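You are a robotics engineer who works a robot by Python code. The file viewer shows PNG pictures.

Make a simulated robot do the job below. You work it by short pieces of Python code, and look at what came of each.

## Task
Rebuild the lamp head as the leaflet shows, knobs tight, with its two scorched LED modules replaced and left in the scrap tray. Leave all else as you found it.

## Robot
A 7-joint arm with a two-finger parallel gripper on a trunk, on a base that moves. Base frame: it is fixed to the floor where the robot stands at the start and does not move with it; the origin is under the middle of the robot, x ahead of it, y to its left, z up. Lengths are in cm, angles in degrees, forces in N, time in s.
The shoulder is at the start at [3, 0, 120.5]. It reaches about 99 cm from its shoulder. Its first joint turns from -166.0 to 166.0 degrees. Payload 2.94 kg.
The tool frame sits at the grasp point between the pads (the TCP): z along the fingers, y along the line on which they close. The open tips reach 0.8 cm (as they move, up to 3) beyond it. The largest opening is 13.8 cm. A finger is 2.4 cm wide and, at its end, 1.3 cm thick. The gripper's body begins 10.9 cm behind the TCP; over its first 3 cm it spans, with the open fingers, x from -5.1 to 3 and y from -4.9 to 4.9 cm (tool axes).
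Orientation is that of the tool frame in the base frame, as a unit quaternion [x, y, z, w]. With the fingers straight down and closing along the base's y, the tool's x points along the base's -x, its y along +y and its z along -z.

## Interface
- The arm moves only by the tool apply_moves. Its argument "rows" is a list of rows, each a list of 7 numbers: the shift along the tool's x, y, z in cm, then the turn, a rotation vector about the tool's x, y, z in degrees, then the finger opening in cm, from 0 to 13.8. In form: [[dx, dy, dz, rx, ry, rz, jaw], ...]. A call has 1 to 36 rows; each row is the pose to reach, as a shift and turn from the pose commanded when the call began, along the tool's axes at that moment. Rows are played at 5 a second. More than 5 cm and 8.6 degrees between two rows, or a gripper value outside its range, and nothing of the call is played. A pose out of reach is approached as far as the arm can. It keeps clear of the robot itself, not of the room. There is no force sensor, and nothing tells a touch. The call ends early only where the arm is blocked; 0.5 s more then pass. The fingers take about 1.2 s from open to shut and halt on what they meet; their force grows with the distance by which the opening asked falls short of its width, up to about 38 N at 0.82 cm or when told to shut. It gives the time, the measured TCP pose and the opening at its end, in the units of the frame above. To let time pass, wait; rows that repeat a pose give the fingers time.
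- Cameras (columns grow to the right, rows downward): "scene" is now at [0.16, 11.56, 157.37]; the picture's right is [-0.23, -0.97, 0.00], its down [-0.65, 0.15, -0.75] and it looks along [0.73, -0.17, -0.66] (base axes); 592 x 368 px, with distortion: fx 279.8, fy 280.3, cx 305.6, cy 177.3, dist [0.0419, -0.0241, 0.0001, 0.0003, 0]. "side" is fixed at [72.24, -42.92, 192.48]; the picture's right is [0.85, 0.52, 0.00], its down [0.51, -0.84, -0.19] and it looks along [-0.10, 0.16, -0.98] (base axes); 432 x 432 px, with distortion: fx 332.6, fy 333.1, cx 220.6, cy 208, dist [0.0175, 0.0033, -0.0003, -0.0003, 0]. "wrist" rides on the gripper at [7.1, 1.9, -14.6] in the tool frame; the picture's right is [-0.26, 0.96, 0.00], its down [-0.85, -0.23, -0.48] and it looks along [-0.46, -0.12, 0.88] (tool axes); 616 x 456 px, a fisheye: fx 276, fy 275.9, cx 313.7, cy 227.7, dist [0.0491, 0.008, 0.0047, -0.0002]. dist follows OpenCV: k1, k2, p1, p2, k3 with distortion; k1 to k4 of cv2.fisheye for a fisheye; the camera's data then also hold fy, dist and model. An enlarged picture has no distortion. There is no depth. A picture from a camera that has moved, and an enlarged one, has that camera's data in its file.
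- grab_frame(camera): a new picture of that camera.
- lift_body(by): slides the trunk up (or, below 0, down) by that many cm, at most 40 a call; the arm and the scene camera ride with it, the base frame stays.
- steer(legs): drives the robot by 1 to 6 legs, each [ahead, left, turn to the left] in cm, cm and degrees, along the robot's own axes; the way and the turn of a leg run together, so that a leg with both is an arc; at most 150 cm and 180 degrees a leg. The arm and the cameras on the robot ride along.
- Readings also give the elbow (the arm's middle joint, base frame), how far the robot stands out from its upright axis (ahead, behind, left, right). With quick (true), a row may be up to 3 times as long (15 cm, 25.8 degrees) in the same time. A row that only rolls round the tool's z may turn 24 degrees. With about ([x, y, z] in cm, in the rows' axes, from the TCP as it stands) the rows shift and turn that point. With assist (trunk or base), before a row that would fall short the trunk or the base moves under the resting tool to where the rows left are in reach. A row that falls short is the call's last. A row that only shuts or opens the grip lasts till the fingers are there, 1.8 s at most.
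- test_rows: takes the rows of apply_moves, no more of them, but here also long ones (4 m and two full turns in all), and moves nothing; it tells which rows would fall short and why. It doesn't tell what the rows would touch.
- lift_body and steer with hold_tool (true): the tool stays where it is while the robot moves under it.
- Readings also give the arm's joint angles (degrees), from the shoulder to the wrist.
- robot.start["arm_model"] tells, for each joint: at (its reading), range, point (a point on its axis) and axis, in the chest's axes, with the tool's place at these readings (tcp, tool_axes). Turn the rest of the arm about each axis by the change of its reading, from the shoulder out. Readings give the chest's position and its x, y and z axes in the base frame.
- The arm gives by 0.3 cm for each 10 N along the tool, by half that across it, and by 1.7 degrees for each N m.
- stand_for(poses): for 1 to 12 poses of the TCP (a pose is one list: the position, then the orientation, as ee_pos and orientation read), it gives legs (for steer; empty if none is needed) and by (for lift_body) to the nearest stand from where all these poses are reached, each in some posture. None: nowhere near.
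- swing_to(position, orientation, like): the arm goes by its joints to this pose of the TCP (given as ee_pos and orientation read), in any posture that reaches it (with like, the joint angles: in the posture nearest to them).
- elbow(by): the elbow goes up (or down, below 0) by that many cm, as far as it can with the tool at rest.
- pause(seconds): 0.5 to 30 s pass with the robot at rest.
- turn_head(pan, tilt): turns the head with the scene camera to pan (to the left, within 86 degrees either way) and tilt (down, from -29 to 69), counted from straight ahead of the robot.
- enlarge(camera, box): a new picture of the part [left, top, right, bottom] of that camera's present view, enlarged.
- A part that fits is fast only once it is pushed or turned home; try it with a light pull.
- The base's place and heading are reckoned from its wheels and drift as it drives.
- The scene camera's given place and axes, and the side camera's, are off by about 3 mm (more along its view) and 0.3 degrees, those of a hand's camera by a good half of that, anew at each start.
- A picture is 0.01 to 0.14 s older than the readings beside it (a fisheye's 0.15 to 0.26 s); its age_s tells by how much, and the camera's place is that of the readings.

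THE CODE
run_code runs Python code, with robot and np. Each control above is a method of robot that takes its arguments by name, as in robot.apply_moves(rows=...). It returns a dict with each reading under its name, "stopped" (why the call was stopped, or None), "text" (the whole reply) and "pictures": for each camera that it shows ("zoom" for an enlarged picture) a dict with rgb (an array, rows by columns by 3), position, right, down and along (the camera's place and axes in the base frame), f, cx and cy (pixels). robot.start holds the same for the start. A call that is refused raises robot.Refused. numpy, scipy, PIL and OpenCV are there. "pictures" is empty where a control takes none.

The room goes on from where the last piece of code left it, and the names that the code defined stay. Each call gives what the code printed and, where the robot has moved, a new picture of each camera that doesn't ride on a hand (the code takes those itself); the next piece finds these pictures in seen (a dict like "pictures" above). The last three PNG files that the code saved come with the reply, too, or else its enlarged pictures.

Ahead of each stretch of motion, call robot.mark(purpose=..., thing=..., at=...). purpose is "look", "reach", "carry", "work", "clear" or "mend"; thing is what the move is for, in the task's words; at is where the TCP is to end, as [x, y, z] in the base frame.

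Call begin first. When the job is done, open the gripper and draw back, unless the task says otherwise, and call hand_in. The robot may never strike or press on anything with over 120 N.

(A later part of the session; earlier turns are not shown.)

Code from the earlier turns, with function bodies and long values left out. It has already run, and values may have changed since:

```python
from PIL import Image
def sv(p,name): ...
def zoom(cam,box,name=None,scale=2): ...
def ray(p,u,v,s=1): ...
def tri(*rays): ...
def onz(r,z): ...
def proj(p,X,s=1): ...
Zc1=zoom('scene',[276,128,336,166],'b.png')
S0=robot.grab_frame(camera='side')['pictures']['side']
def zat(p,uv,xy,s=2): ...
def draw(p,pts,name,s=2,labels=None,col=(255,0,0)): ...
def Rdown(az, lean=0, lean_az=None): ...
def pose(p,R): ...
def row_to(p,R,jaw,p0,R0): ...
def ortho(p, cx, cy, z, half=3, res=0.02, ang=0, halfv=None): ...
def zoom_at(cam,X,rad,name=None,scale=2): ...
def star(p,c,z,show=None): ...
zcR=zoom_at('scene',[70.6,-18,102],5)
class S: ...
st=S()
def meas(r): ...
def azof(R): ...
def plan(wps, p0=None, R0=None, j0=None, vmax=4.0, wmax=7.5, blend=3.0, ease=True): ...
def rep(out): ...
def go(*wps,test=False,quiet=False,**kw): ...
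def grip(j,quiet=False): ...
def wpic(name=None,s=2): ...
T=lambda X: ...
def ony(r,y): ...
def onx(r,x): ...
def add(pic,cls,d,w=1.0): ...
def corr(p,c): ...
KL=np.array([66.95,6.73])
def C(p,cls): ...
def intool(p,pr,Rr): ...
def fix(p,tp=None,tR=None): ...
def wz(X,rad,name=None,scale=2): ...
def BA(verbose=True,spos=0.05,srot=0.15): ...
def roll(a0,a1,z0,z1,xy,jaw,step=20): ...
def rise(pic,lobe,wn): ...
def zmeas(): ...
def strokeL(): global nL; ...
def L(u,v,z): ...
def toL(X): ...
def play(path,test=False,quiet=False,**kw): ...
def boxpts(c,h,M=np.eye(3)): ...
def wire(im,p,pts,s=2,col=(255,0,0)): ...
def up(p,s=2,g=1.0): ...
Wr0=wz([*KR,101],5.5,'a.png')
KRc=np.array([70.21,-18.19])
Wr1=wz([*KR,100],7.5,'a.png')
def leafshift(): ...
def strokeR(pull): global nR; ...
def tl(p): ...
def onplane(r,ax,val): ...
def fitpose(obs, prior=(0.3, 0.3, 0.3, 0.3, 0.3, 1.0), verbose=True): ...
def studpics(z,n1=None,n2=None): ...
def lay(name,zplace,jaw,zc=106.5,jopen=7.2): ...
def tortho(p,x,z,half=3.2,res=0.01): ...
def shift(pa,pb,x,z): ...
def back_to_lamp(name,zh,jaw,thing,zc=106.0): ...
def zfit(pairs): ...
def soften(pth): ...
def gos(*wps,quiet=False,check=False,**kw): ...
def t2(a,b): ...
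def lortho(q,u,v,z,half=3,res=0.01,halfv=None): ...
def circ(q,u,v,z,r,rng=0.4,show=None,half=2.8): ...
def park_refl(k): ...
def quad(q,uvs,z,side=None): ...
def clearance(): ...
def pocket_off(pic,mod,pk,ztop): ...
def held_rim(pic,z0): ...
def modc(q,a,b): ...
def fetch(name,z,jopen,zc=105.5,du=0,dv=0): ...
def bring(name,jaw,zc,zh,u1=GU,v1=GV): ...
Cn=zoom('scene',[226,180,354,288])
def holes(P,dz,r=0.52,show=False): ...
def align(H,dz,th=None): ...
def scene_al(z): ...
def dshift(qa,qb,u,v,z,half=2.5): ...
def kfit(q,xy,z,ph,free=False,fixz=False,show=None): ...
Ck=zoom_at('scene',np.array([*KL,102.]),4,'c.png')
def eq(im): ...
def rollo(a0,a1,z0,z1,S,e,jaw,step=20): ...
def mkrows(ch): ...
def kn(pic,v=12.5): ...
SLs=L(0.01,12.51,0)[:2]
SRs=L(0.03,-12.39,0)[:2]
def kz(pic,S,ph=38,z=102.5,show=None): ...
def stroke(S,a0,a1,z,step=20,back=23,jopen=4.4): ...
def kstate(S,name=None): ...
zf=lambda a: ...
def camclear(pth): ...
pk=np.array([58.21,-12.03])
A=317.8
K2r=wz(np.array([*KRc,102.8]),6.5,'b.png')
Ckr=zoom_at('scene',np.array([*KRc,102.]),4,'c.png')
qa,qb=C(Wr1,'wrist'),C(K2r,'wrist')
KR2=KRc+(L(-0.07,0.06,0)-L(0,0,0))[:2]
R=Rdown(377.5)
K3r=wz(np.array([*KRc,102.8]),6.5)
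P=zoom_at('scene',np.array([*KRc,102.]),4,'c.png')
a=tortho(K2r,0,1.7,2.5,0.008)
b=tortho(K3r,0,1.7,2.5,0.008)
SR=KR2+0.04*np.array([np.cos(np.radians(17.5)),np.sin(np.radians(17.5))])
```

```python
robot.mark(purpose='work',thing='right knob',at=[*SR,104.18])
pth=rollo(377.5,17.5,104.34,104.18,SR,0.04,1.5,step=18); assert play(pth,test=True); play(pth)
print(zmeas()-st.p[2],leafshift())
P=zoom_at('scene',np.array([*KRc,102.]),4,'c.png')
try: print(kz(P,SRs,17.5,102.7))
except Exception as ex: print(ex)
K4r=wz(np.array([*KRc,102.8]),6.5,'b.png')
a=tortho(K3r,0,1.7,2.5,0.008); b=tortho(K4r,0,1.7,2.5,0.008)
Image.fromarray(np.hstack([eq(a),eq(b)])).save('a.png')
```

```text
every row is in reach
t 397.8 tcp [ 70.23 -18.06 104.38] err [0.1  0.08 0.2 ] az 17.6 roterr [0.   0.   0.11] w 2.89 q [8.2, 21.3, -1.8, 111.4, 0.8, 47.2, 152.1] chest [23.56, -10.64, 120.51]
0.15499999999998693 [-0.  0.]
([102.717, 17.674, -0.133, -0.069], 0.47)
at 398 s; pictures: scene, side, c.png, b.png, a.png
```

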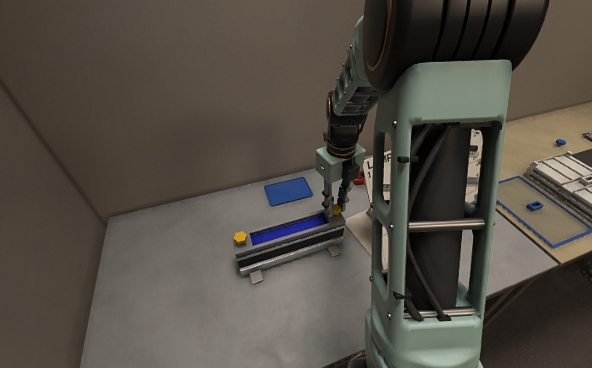

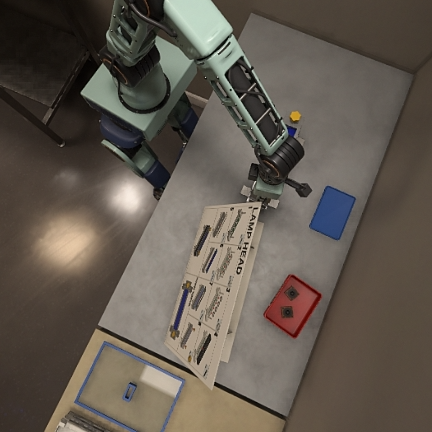

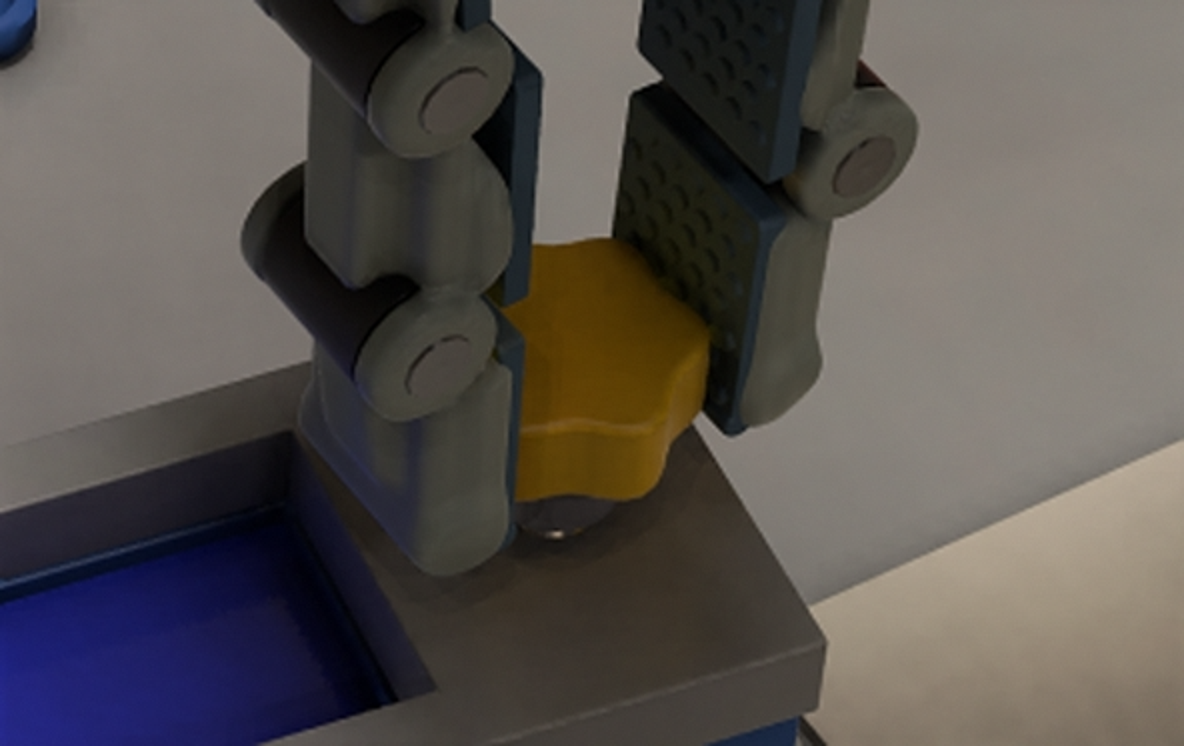

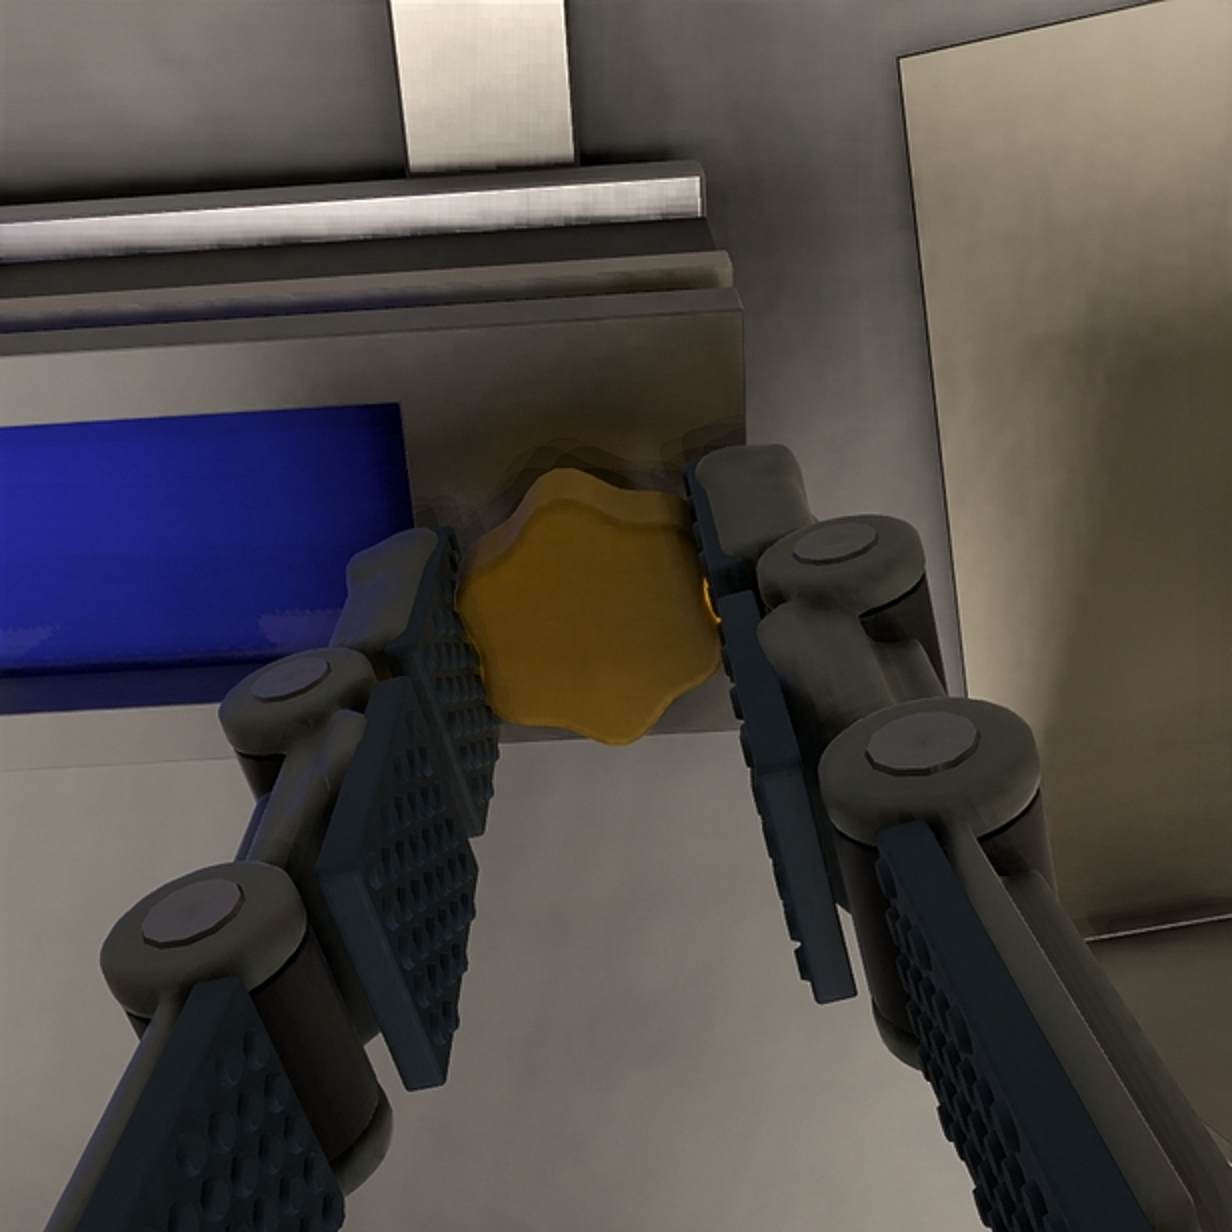

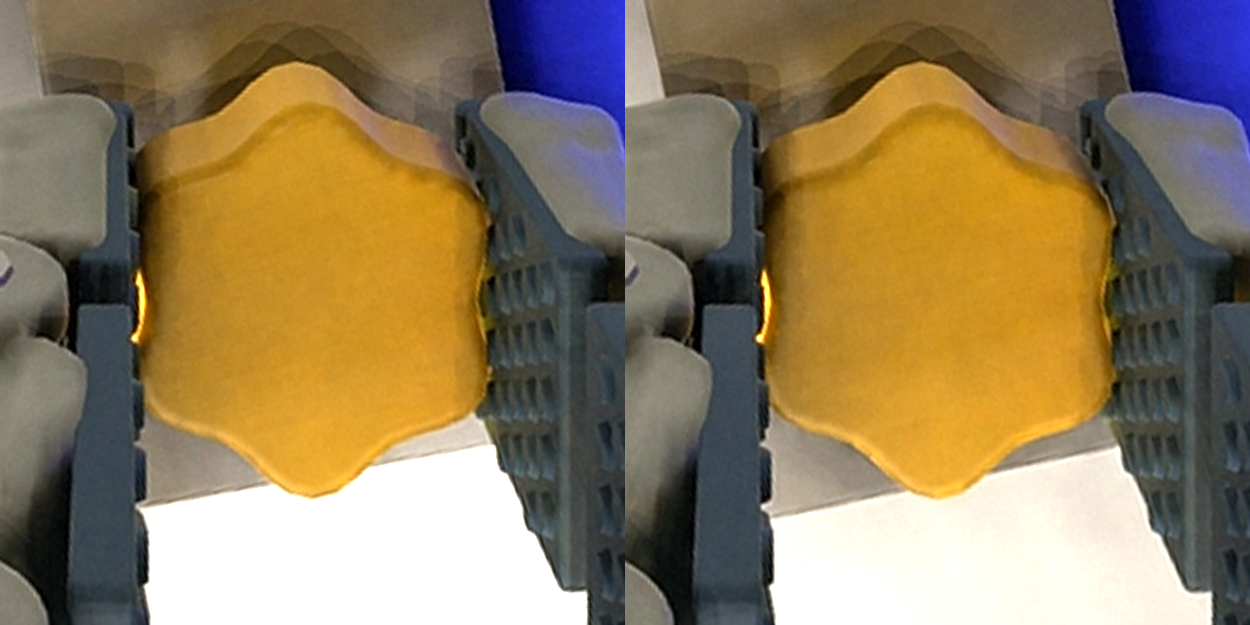

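```python
SR2=np.array([70.17,-18.15])
robot.mark(purpose='work',thing='right knob',at=[*SR2,103.95])
for z in (104.3,104.18,104.06):
    stroke(SR2,377.5,17.5,z,step=18,back=20)
    P=zoom_at('scene',np.array([*KRc,102.]),4,'c.png'); r=kz(P,SRs,17.5); s=kstate(SR2,'a.png'); ls=leafshift(); print(r,s,ls)
    if s['w']>2.97 or s['handlag']>0.8 or r[0][0]<102.42 or np.abs(ls).max()>0.3: break
```

```text
every row is in reach
every row is in reach
t 408.3 tcp [ 70.24 -18.11 104.14] err [ 0.07  0.04 -0.03] az 17.7 roterr [-0.02  0.11  0.22] w 2.86 q [8.2, 21.6, -1.9, 111.4, 1.1, 47.0, 151.8] chest [23.63, -10.56, 120.46]
([102.595, 17.608, -0.125, -0.067], 0.44) {'az': np.float64(17.5), 'handlag': np.float64(0.22), 'knoblag': 0.42, 'w': 2.86, 'dz': np.float64(-0.03)} [0.   0.01]
every row is in reach
every row is in reach
t 419.5 tcp [ 70.32 -17.96 104.02] err [ 0.15  0.19 -0.04] az 17.7 roterr [ 0.13 -0.1   0.22] w 2.92 q [7.1, 21.7, -3.2, 111.5, 1.7, 46.9, 151.2] chest [23.67, -10.63, 120.4]
([102.463, 16.82, -0.11, -0.069], 0.45) {'az': np.float64(17.5), 'handlag': np.float64(0.22), 'knoblag': -0.34, 'w': 2.92, 'dz': np.float64(-0.04)} [-0.  0.]
every row is in reach
every row is in reach
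t 430.9 tcp [ 70.21 -17.98 103.83] err [ 0.04  0.17 -0.11] az 17.6 roterr [ 0.02 -0.11  0.11] w 2.87 q [7.4, 21.7, -2.8, 111.7, 1.4, 46.6, 151.5] chest [23.52, -10.56, 120.45]
([102.521, 8.494, -0.421, -0.38], 0.27) {'az': np.float64(17.5), 'handlag': np.float64(0.11), 'knoblag': -0.4, 'w': 2.87, 'dz': np.float64(-0.11)} [-0.  0.]
at 431 s; pictures: scene, side, c.png, a.png
```

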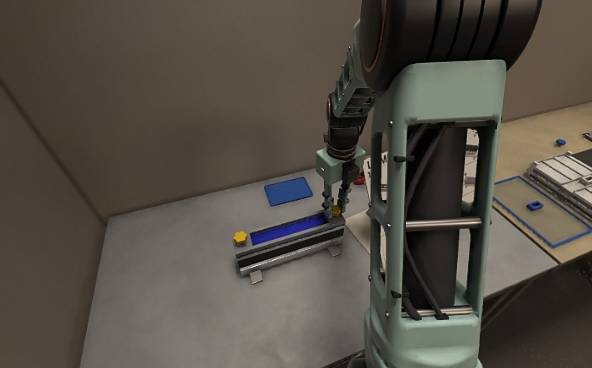

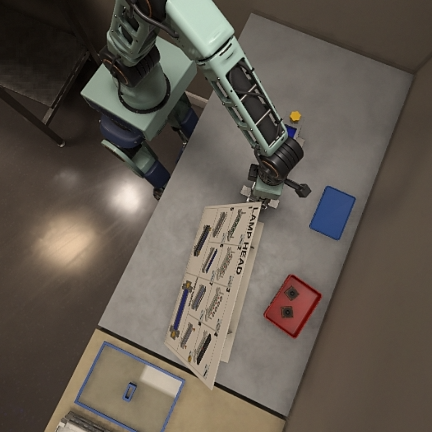

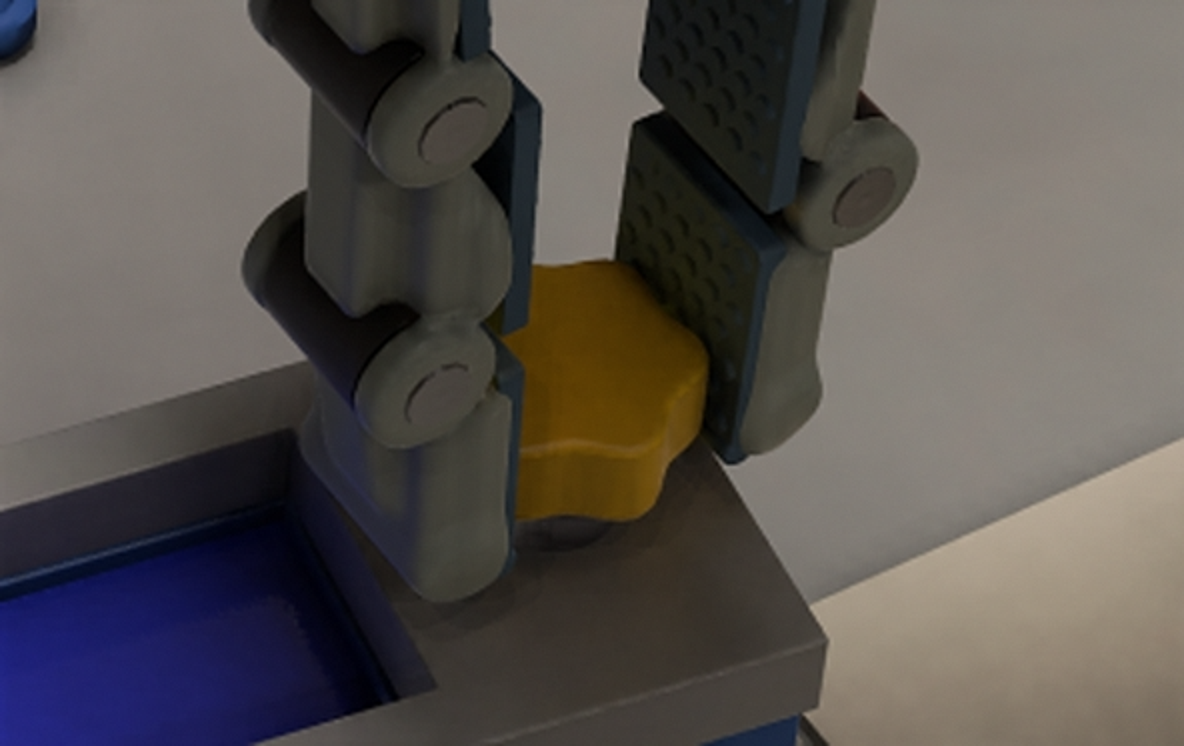

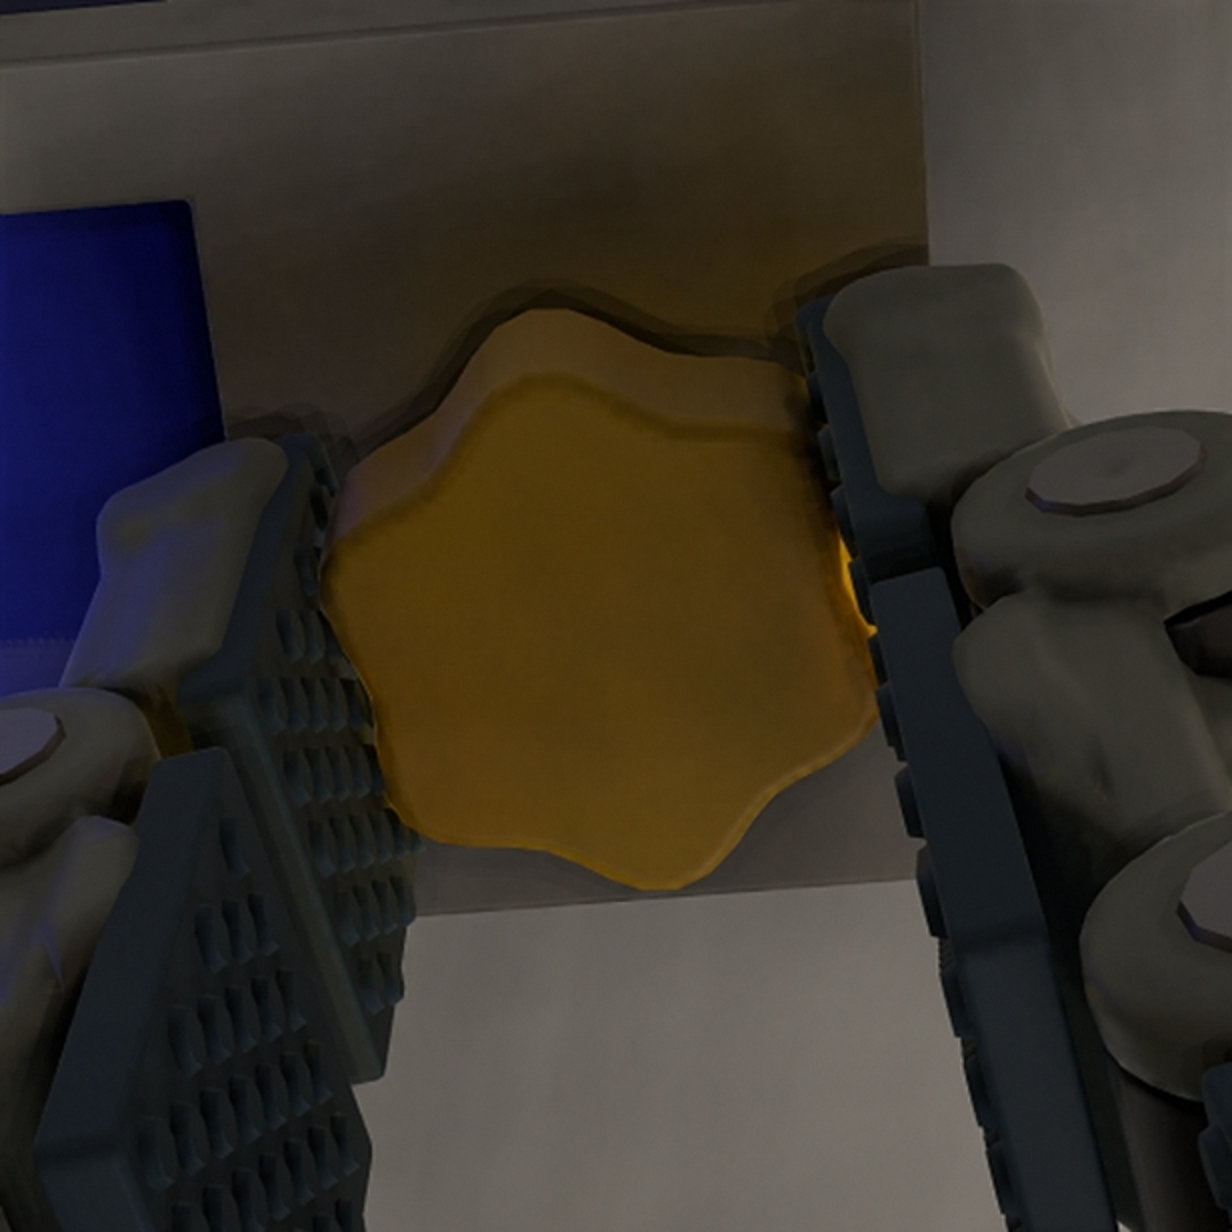

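```python
z=103.97
robot.mark(purpose='work',thing='right knob',at=[*SR2,103.93])
grip(4.4,quiet=True)
pb=roll(17.5,197.5,st.p[2],z,SR2,4.4,20); assert play(pb,test=True); play(pb,quiet=True)
grip(1.5,quiet=True); s0=kstate(SR2); print(s0)
zf=lambda a: z-0.125*(197.5-a)/360
a=197.5; d=45
while a-d>20:
    play(roll(a,a-d,zf(a),zf(a-d),SR2,1.5,12),quiet=True); a-=d; s=kstate(SR2,'a.png'); print(s)
    if s['knoblag']>3.5 or s['w']>3.0: break
    d=25 if s['handlag']<0.6 else (14 if s['handlag']<1.4 else 8)
print(leafshift())
P=zoom('scene',[226,180,354,288],'c.png')
for uv in ((-5.5,10,90.2),(-5.5,-10,90.2)): print(dshift(C(Cn,'scene'),C(P,'scene'),*uv))
```

```text
every row is in reach
{'az': np.float64(197.5), 'handlag': np.float64(0.22), 'knoblag': -0.87, 'w': 2.93, 'dz': np.float64(-0.04)}
{'az': np.float64(152.5), 'handlag': np.float64(1.01), 'knoblag': -1.36, 'w': 2.85, 'dz': np.float64(-0.03)}
{'az': np.float64(138.5), 'handlag': np.float64(1.62), 'knoblag': 0.87, 'w': 2.93, 'dz': np.float64(-0.04)}
{'az': np.float64(130.5), 'handlag': np.float64(1.96), 'knoblag': 1.52, 'w': 2.93, 'dz': np.float64(-0.05)}
{'az': np.float64(122.5), 'handlag': np.float64(1.71), 'knoblag': 3.76, 'w': 2.99, 'dz': np.float64(-0.06)}
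[-0.    0.01]
[0.02 0.   0.99]
[ 0.01 -0.01  0.89]
at 439 s; pictures: scene, side, a.png, c.png
```

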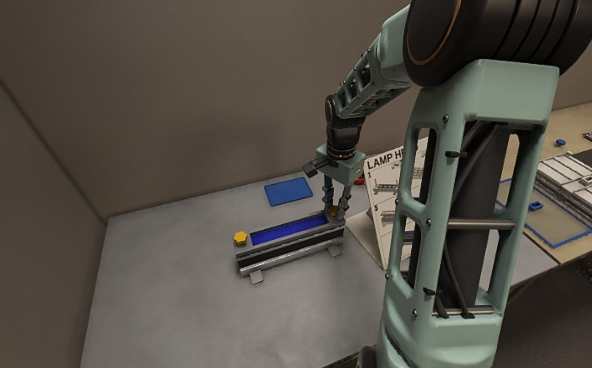

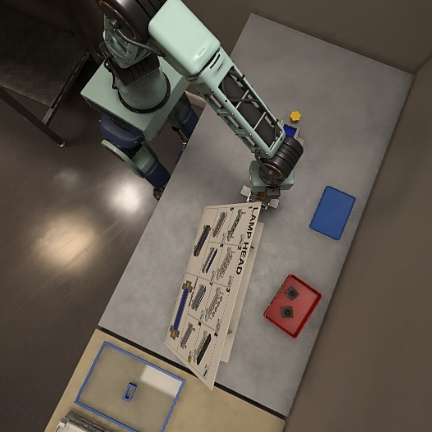

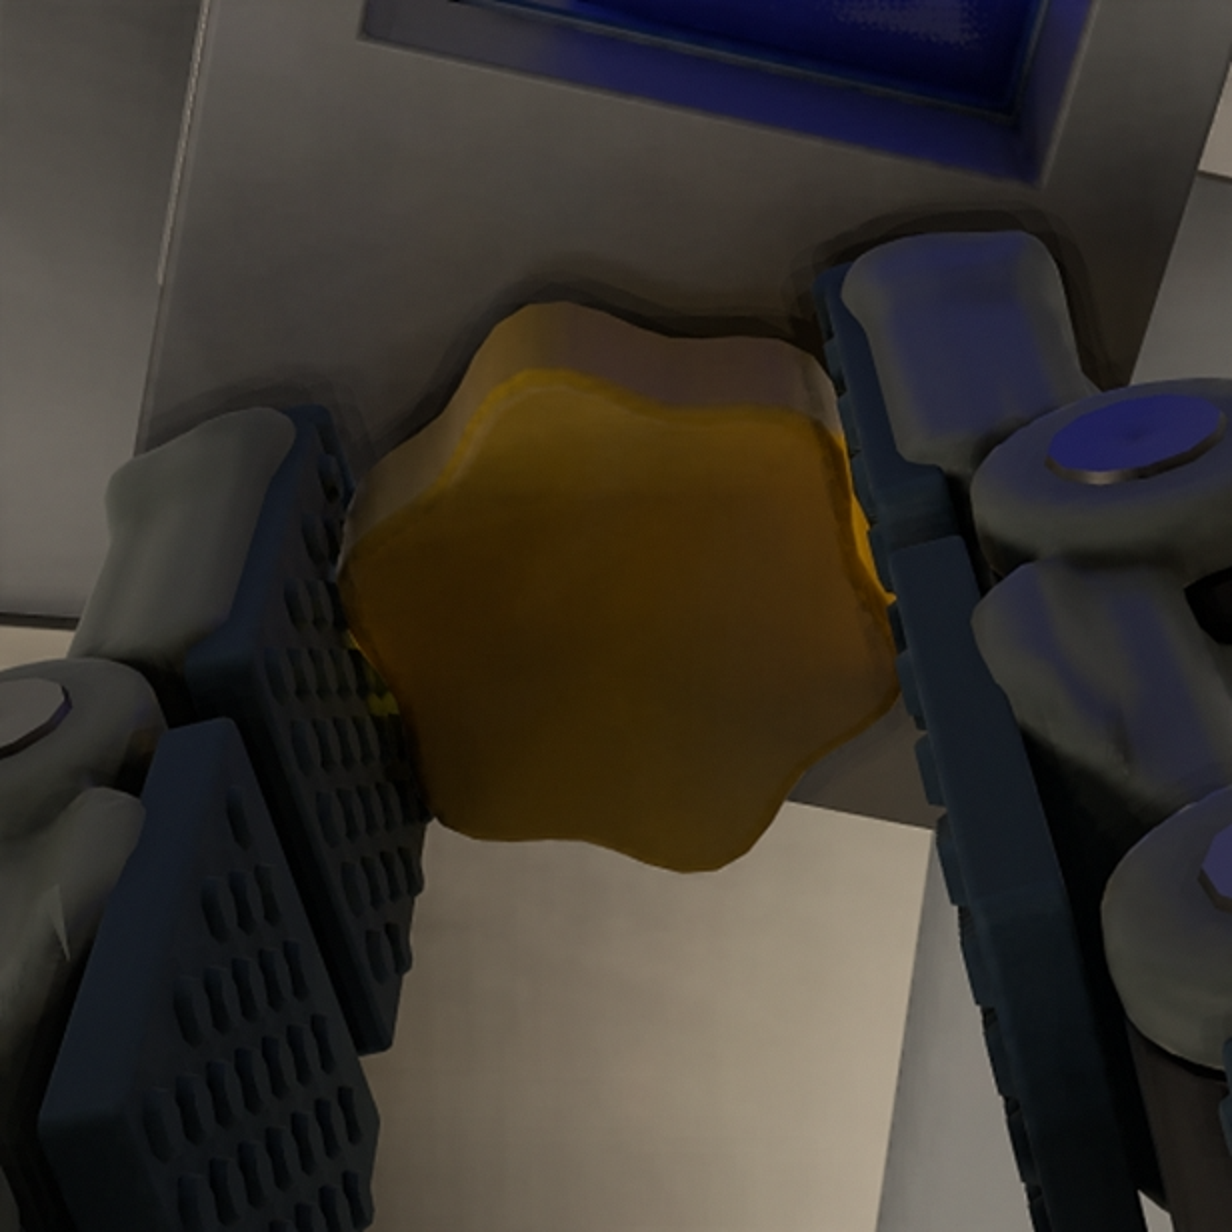

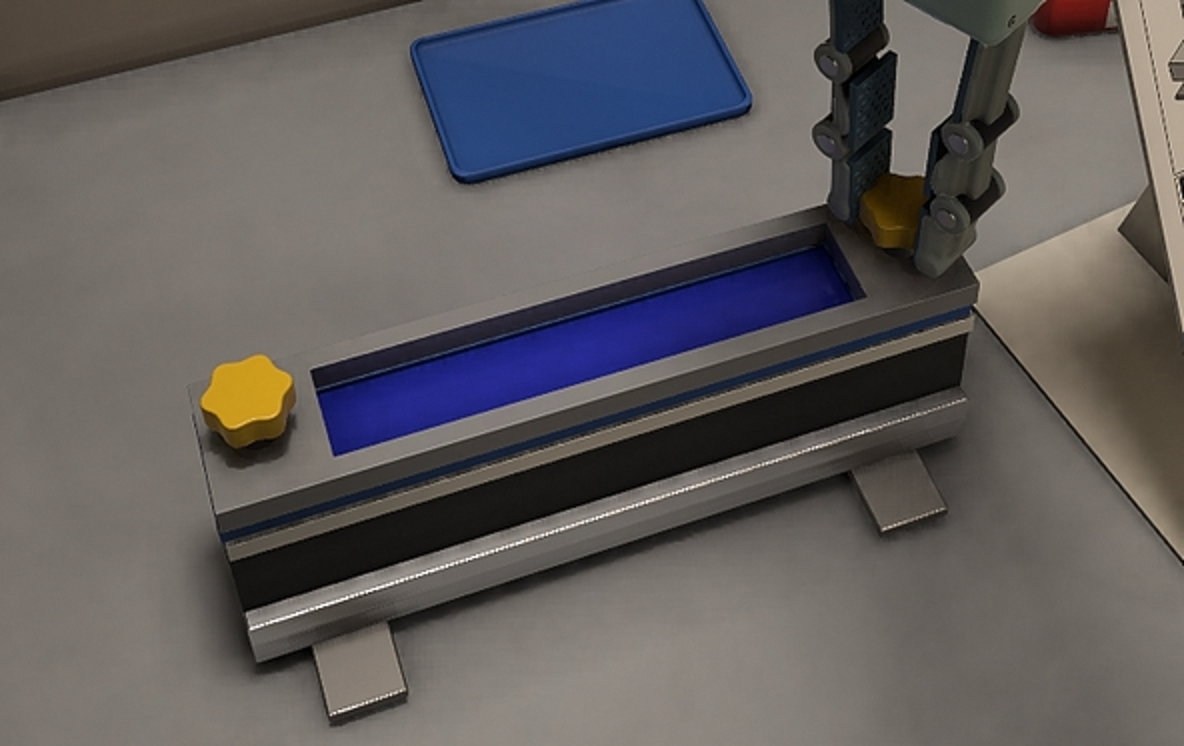

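```python
R=st.R
robot.mark(purpose='clear',thing='right knob',at=[64,-7,123])
grip(4.6,quiet=True)
gos((np.array([*SR2,107.0]),R,4.6,2.0),(np.array([67.5,-13.0,114.0]),R,7.0,3.5),(np.array([64,-7,123.]),R,9.0,4.0),check=True,blend=2.0)
Fin=zoom('scene',[226,180,354,288],'a.png')
print(kz(zoom_at('scene',np.array([*KL,102.]),4),SLs,37),kz(zoom_at('scene',np.array([*KRc,102.]),4),SRs,8,102.3),leafshift())
zoom('side',[255,180,365,345],'b.png')
Fs_=robot.grab_frame(camera='side')['pictures']['side']
d=np.abs(Fs_['rgb'].astype(float)-S0['rgb']).sum(2)
Image.fromarray(np.hstack([S0['rgb'],Fs_['rgb'],np.repeat(np.clip(d*2,0,255).astype(np.uint8)[...,None],3,2)])).save('c.png')
```

```text
every row is in reach
t 441.7 tcp [ 64.1   -6.86 122.91] err [ 0.1   0.14 -0.09] az 122.8 roterr [-0.01 -0.26  0.27] w 8.96 q [18.6, -0.7, 23.9, 106.7, 0.3, 73.7, 62.5] chest [23.56, -10.62, 120.58]
([102.311, 36.965, 0.017, -0.072], 0.61) ([102.326, 9.366, -0.048, -0.07], 0.76) [-0.  0.]
at 442 s; pictures: scene, side, a.png, b.png, c.png
```

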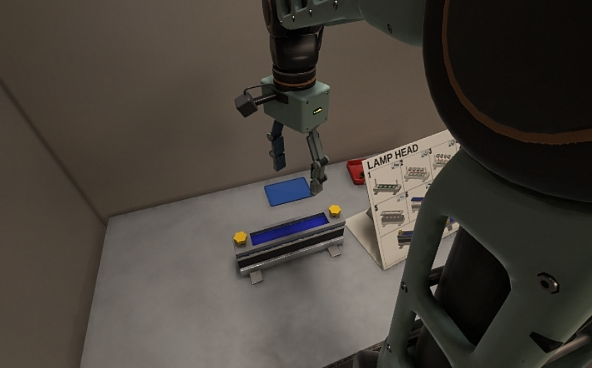

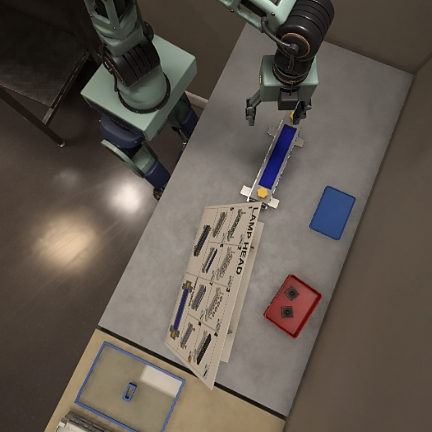

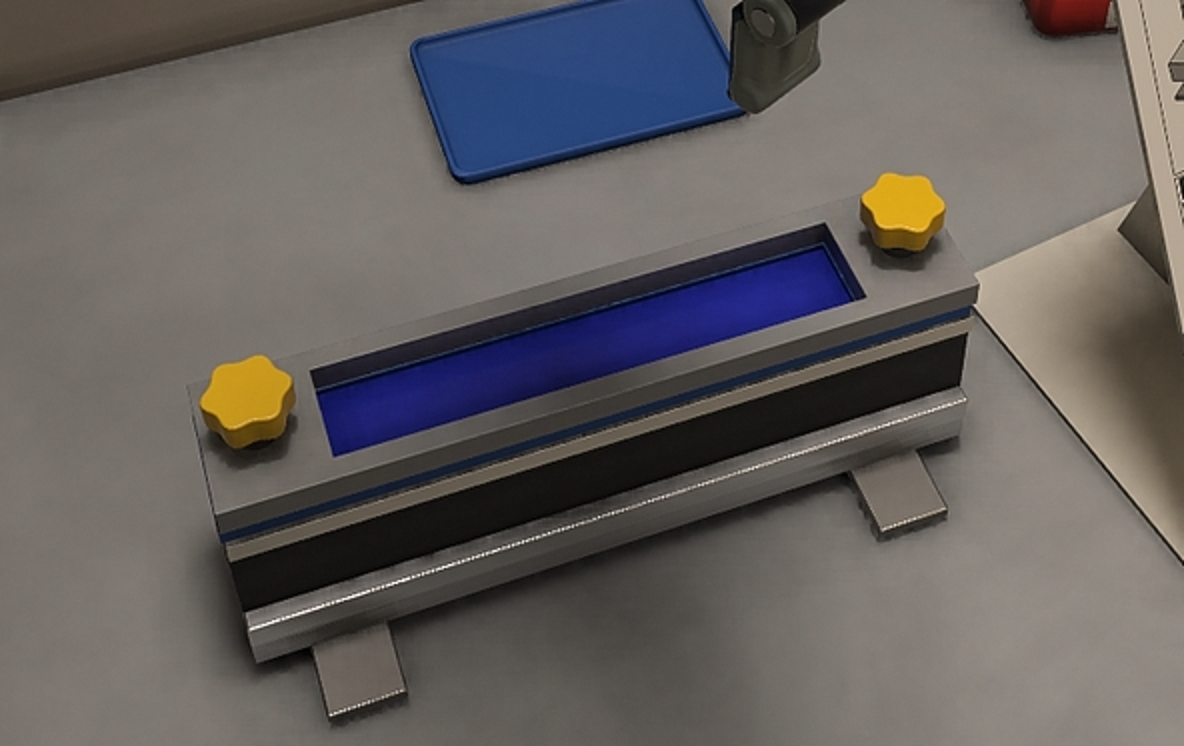

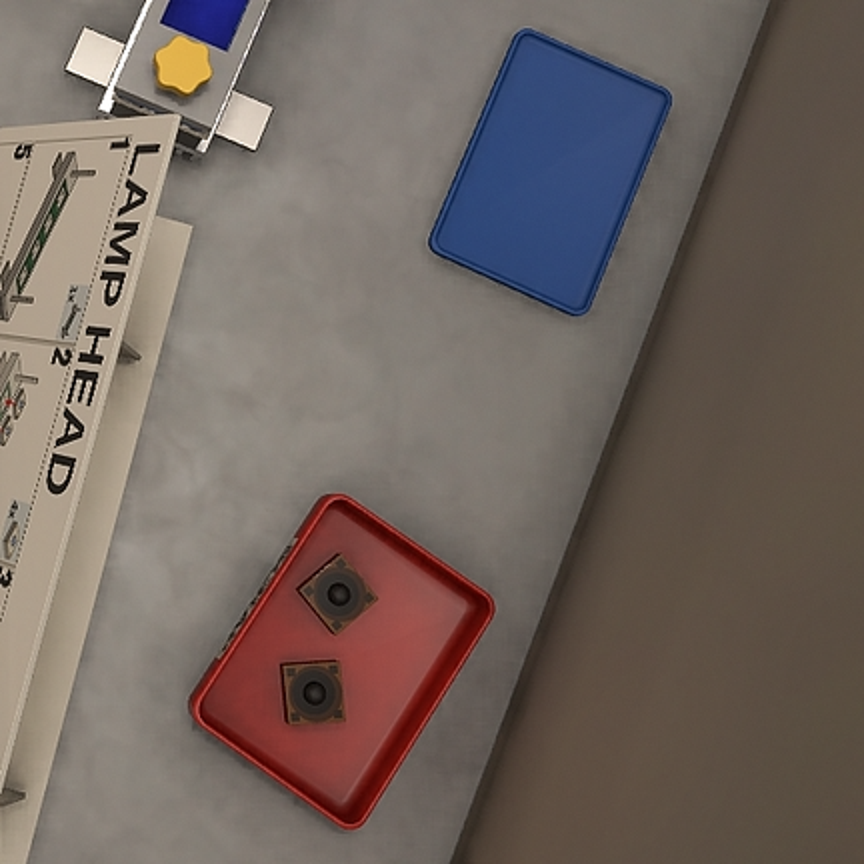

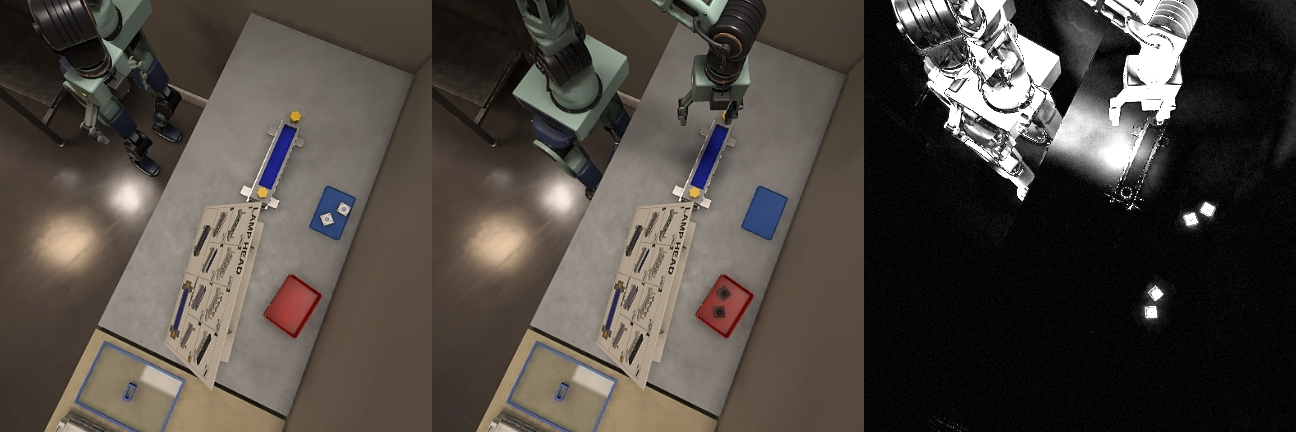

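```python
Z=zoom('side',[160,198,265,392],None)
Image.fromarray(np.rot90(Z['rgb'])).resize((1300,1300)).save('a.png')
Z=zoom('side',[165,255,235,345],None)
Image.fromarray(np.rot90(Z['rgb'])).resize((1100,1100)).save('b.png')
Image.fromarray(Zc1['rgb']).resize((1184,746)).save('c.png')
```

```text
at 442 s; pictures: a.png, b.png, c.png
```

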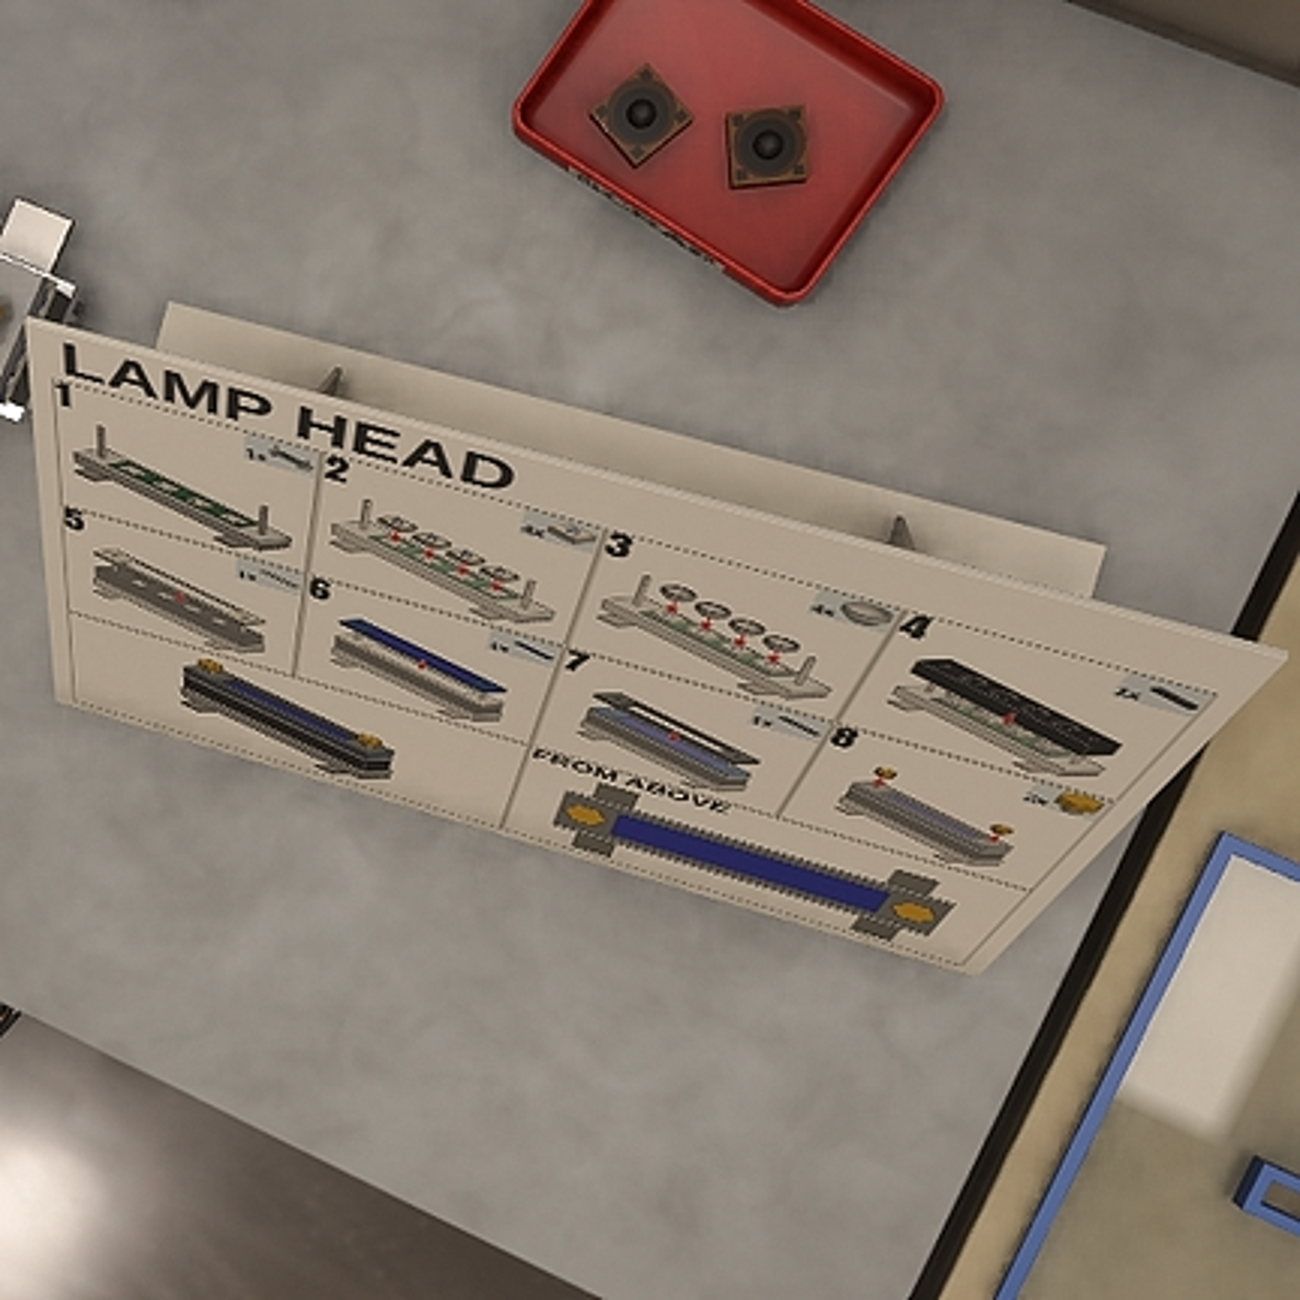

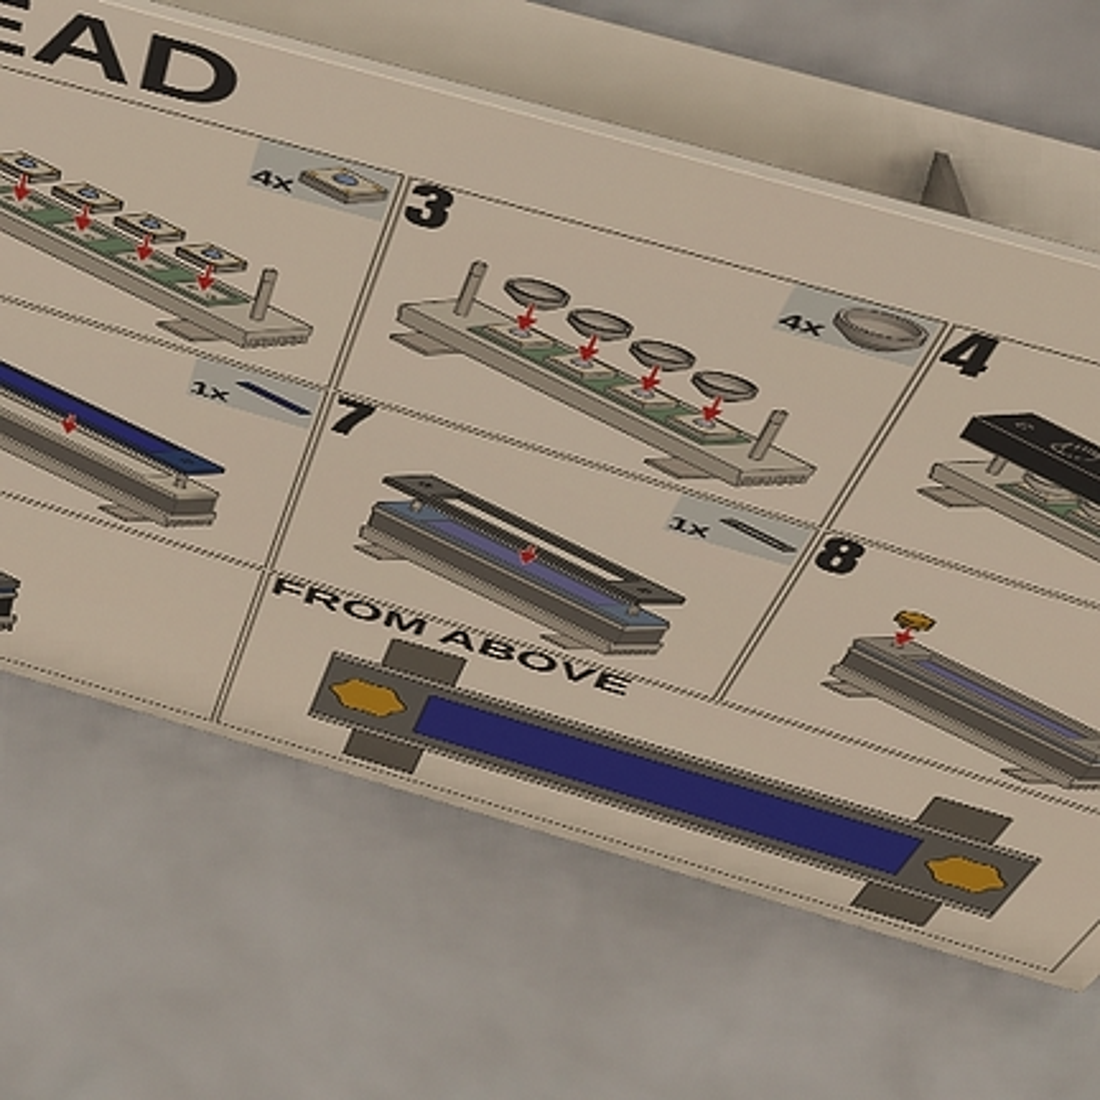

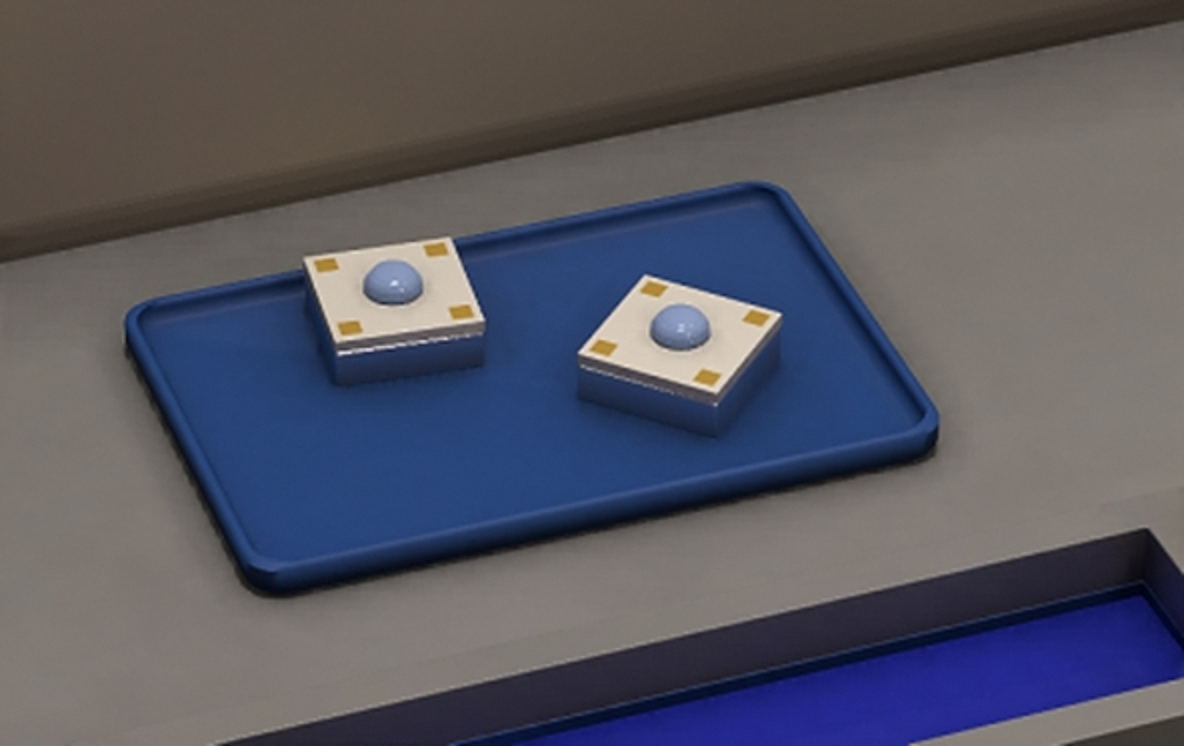

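Request:
hand_in()

```text
Handed in.
```

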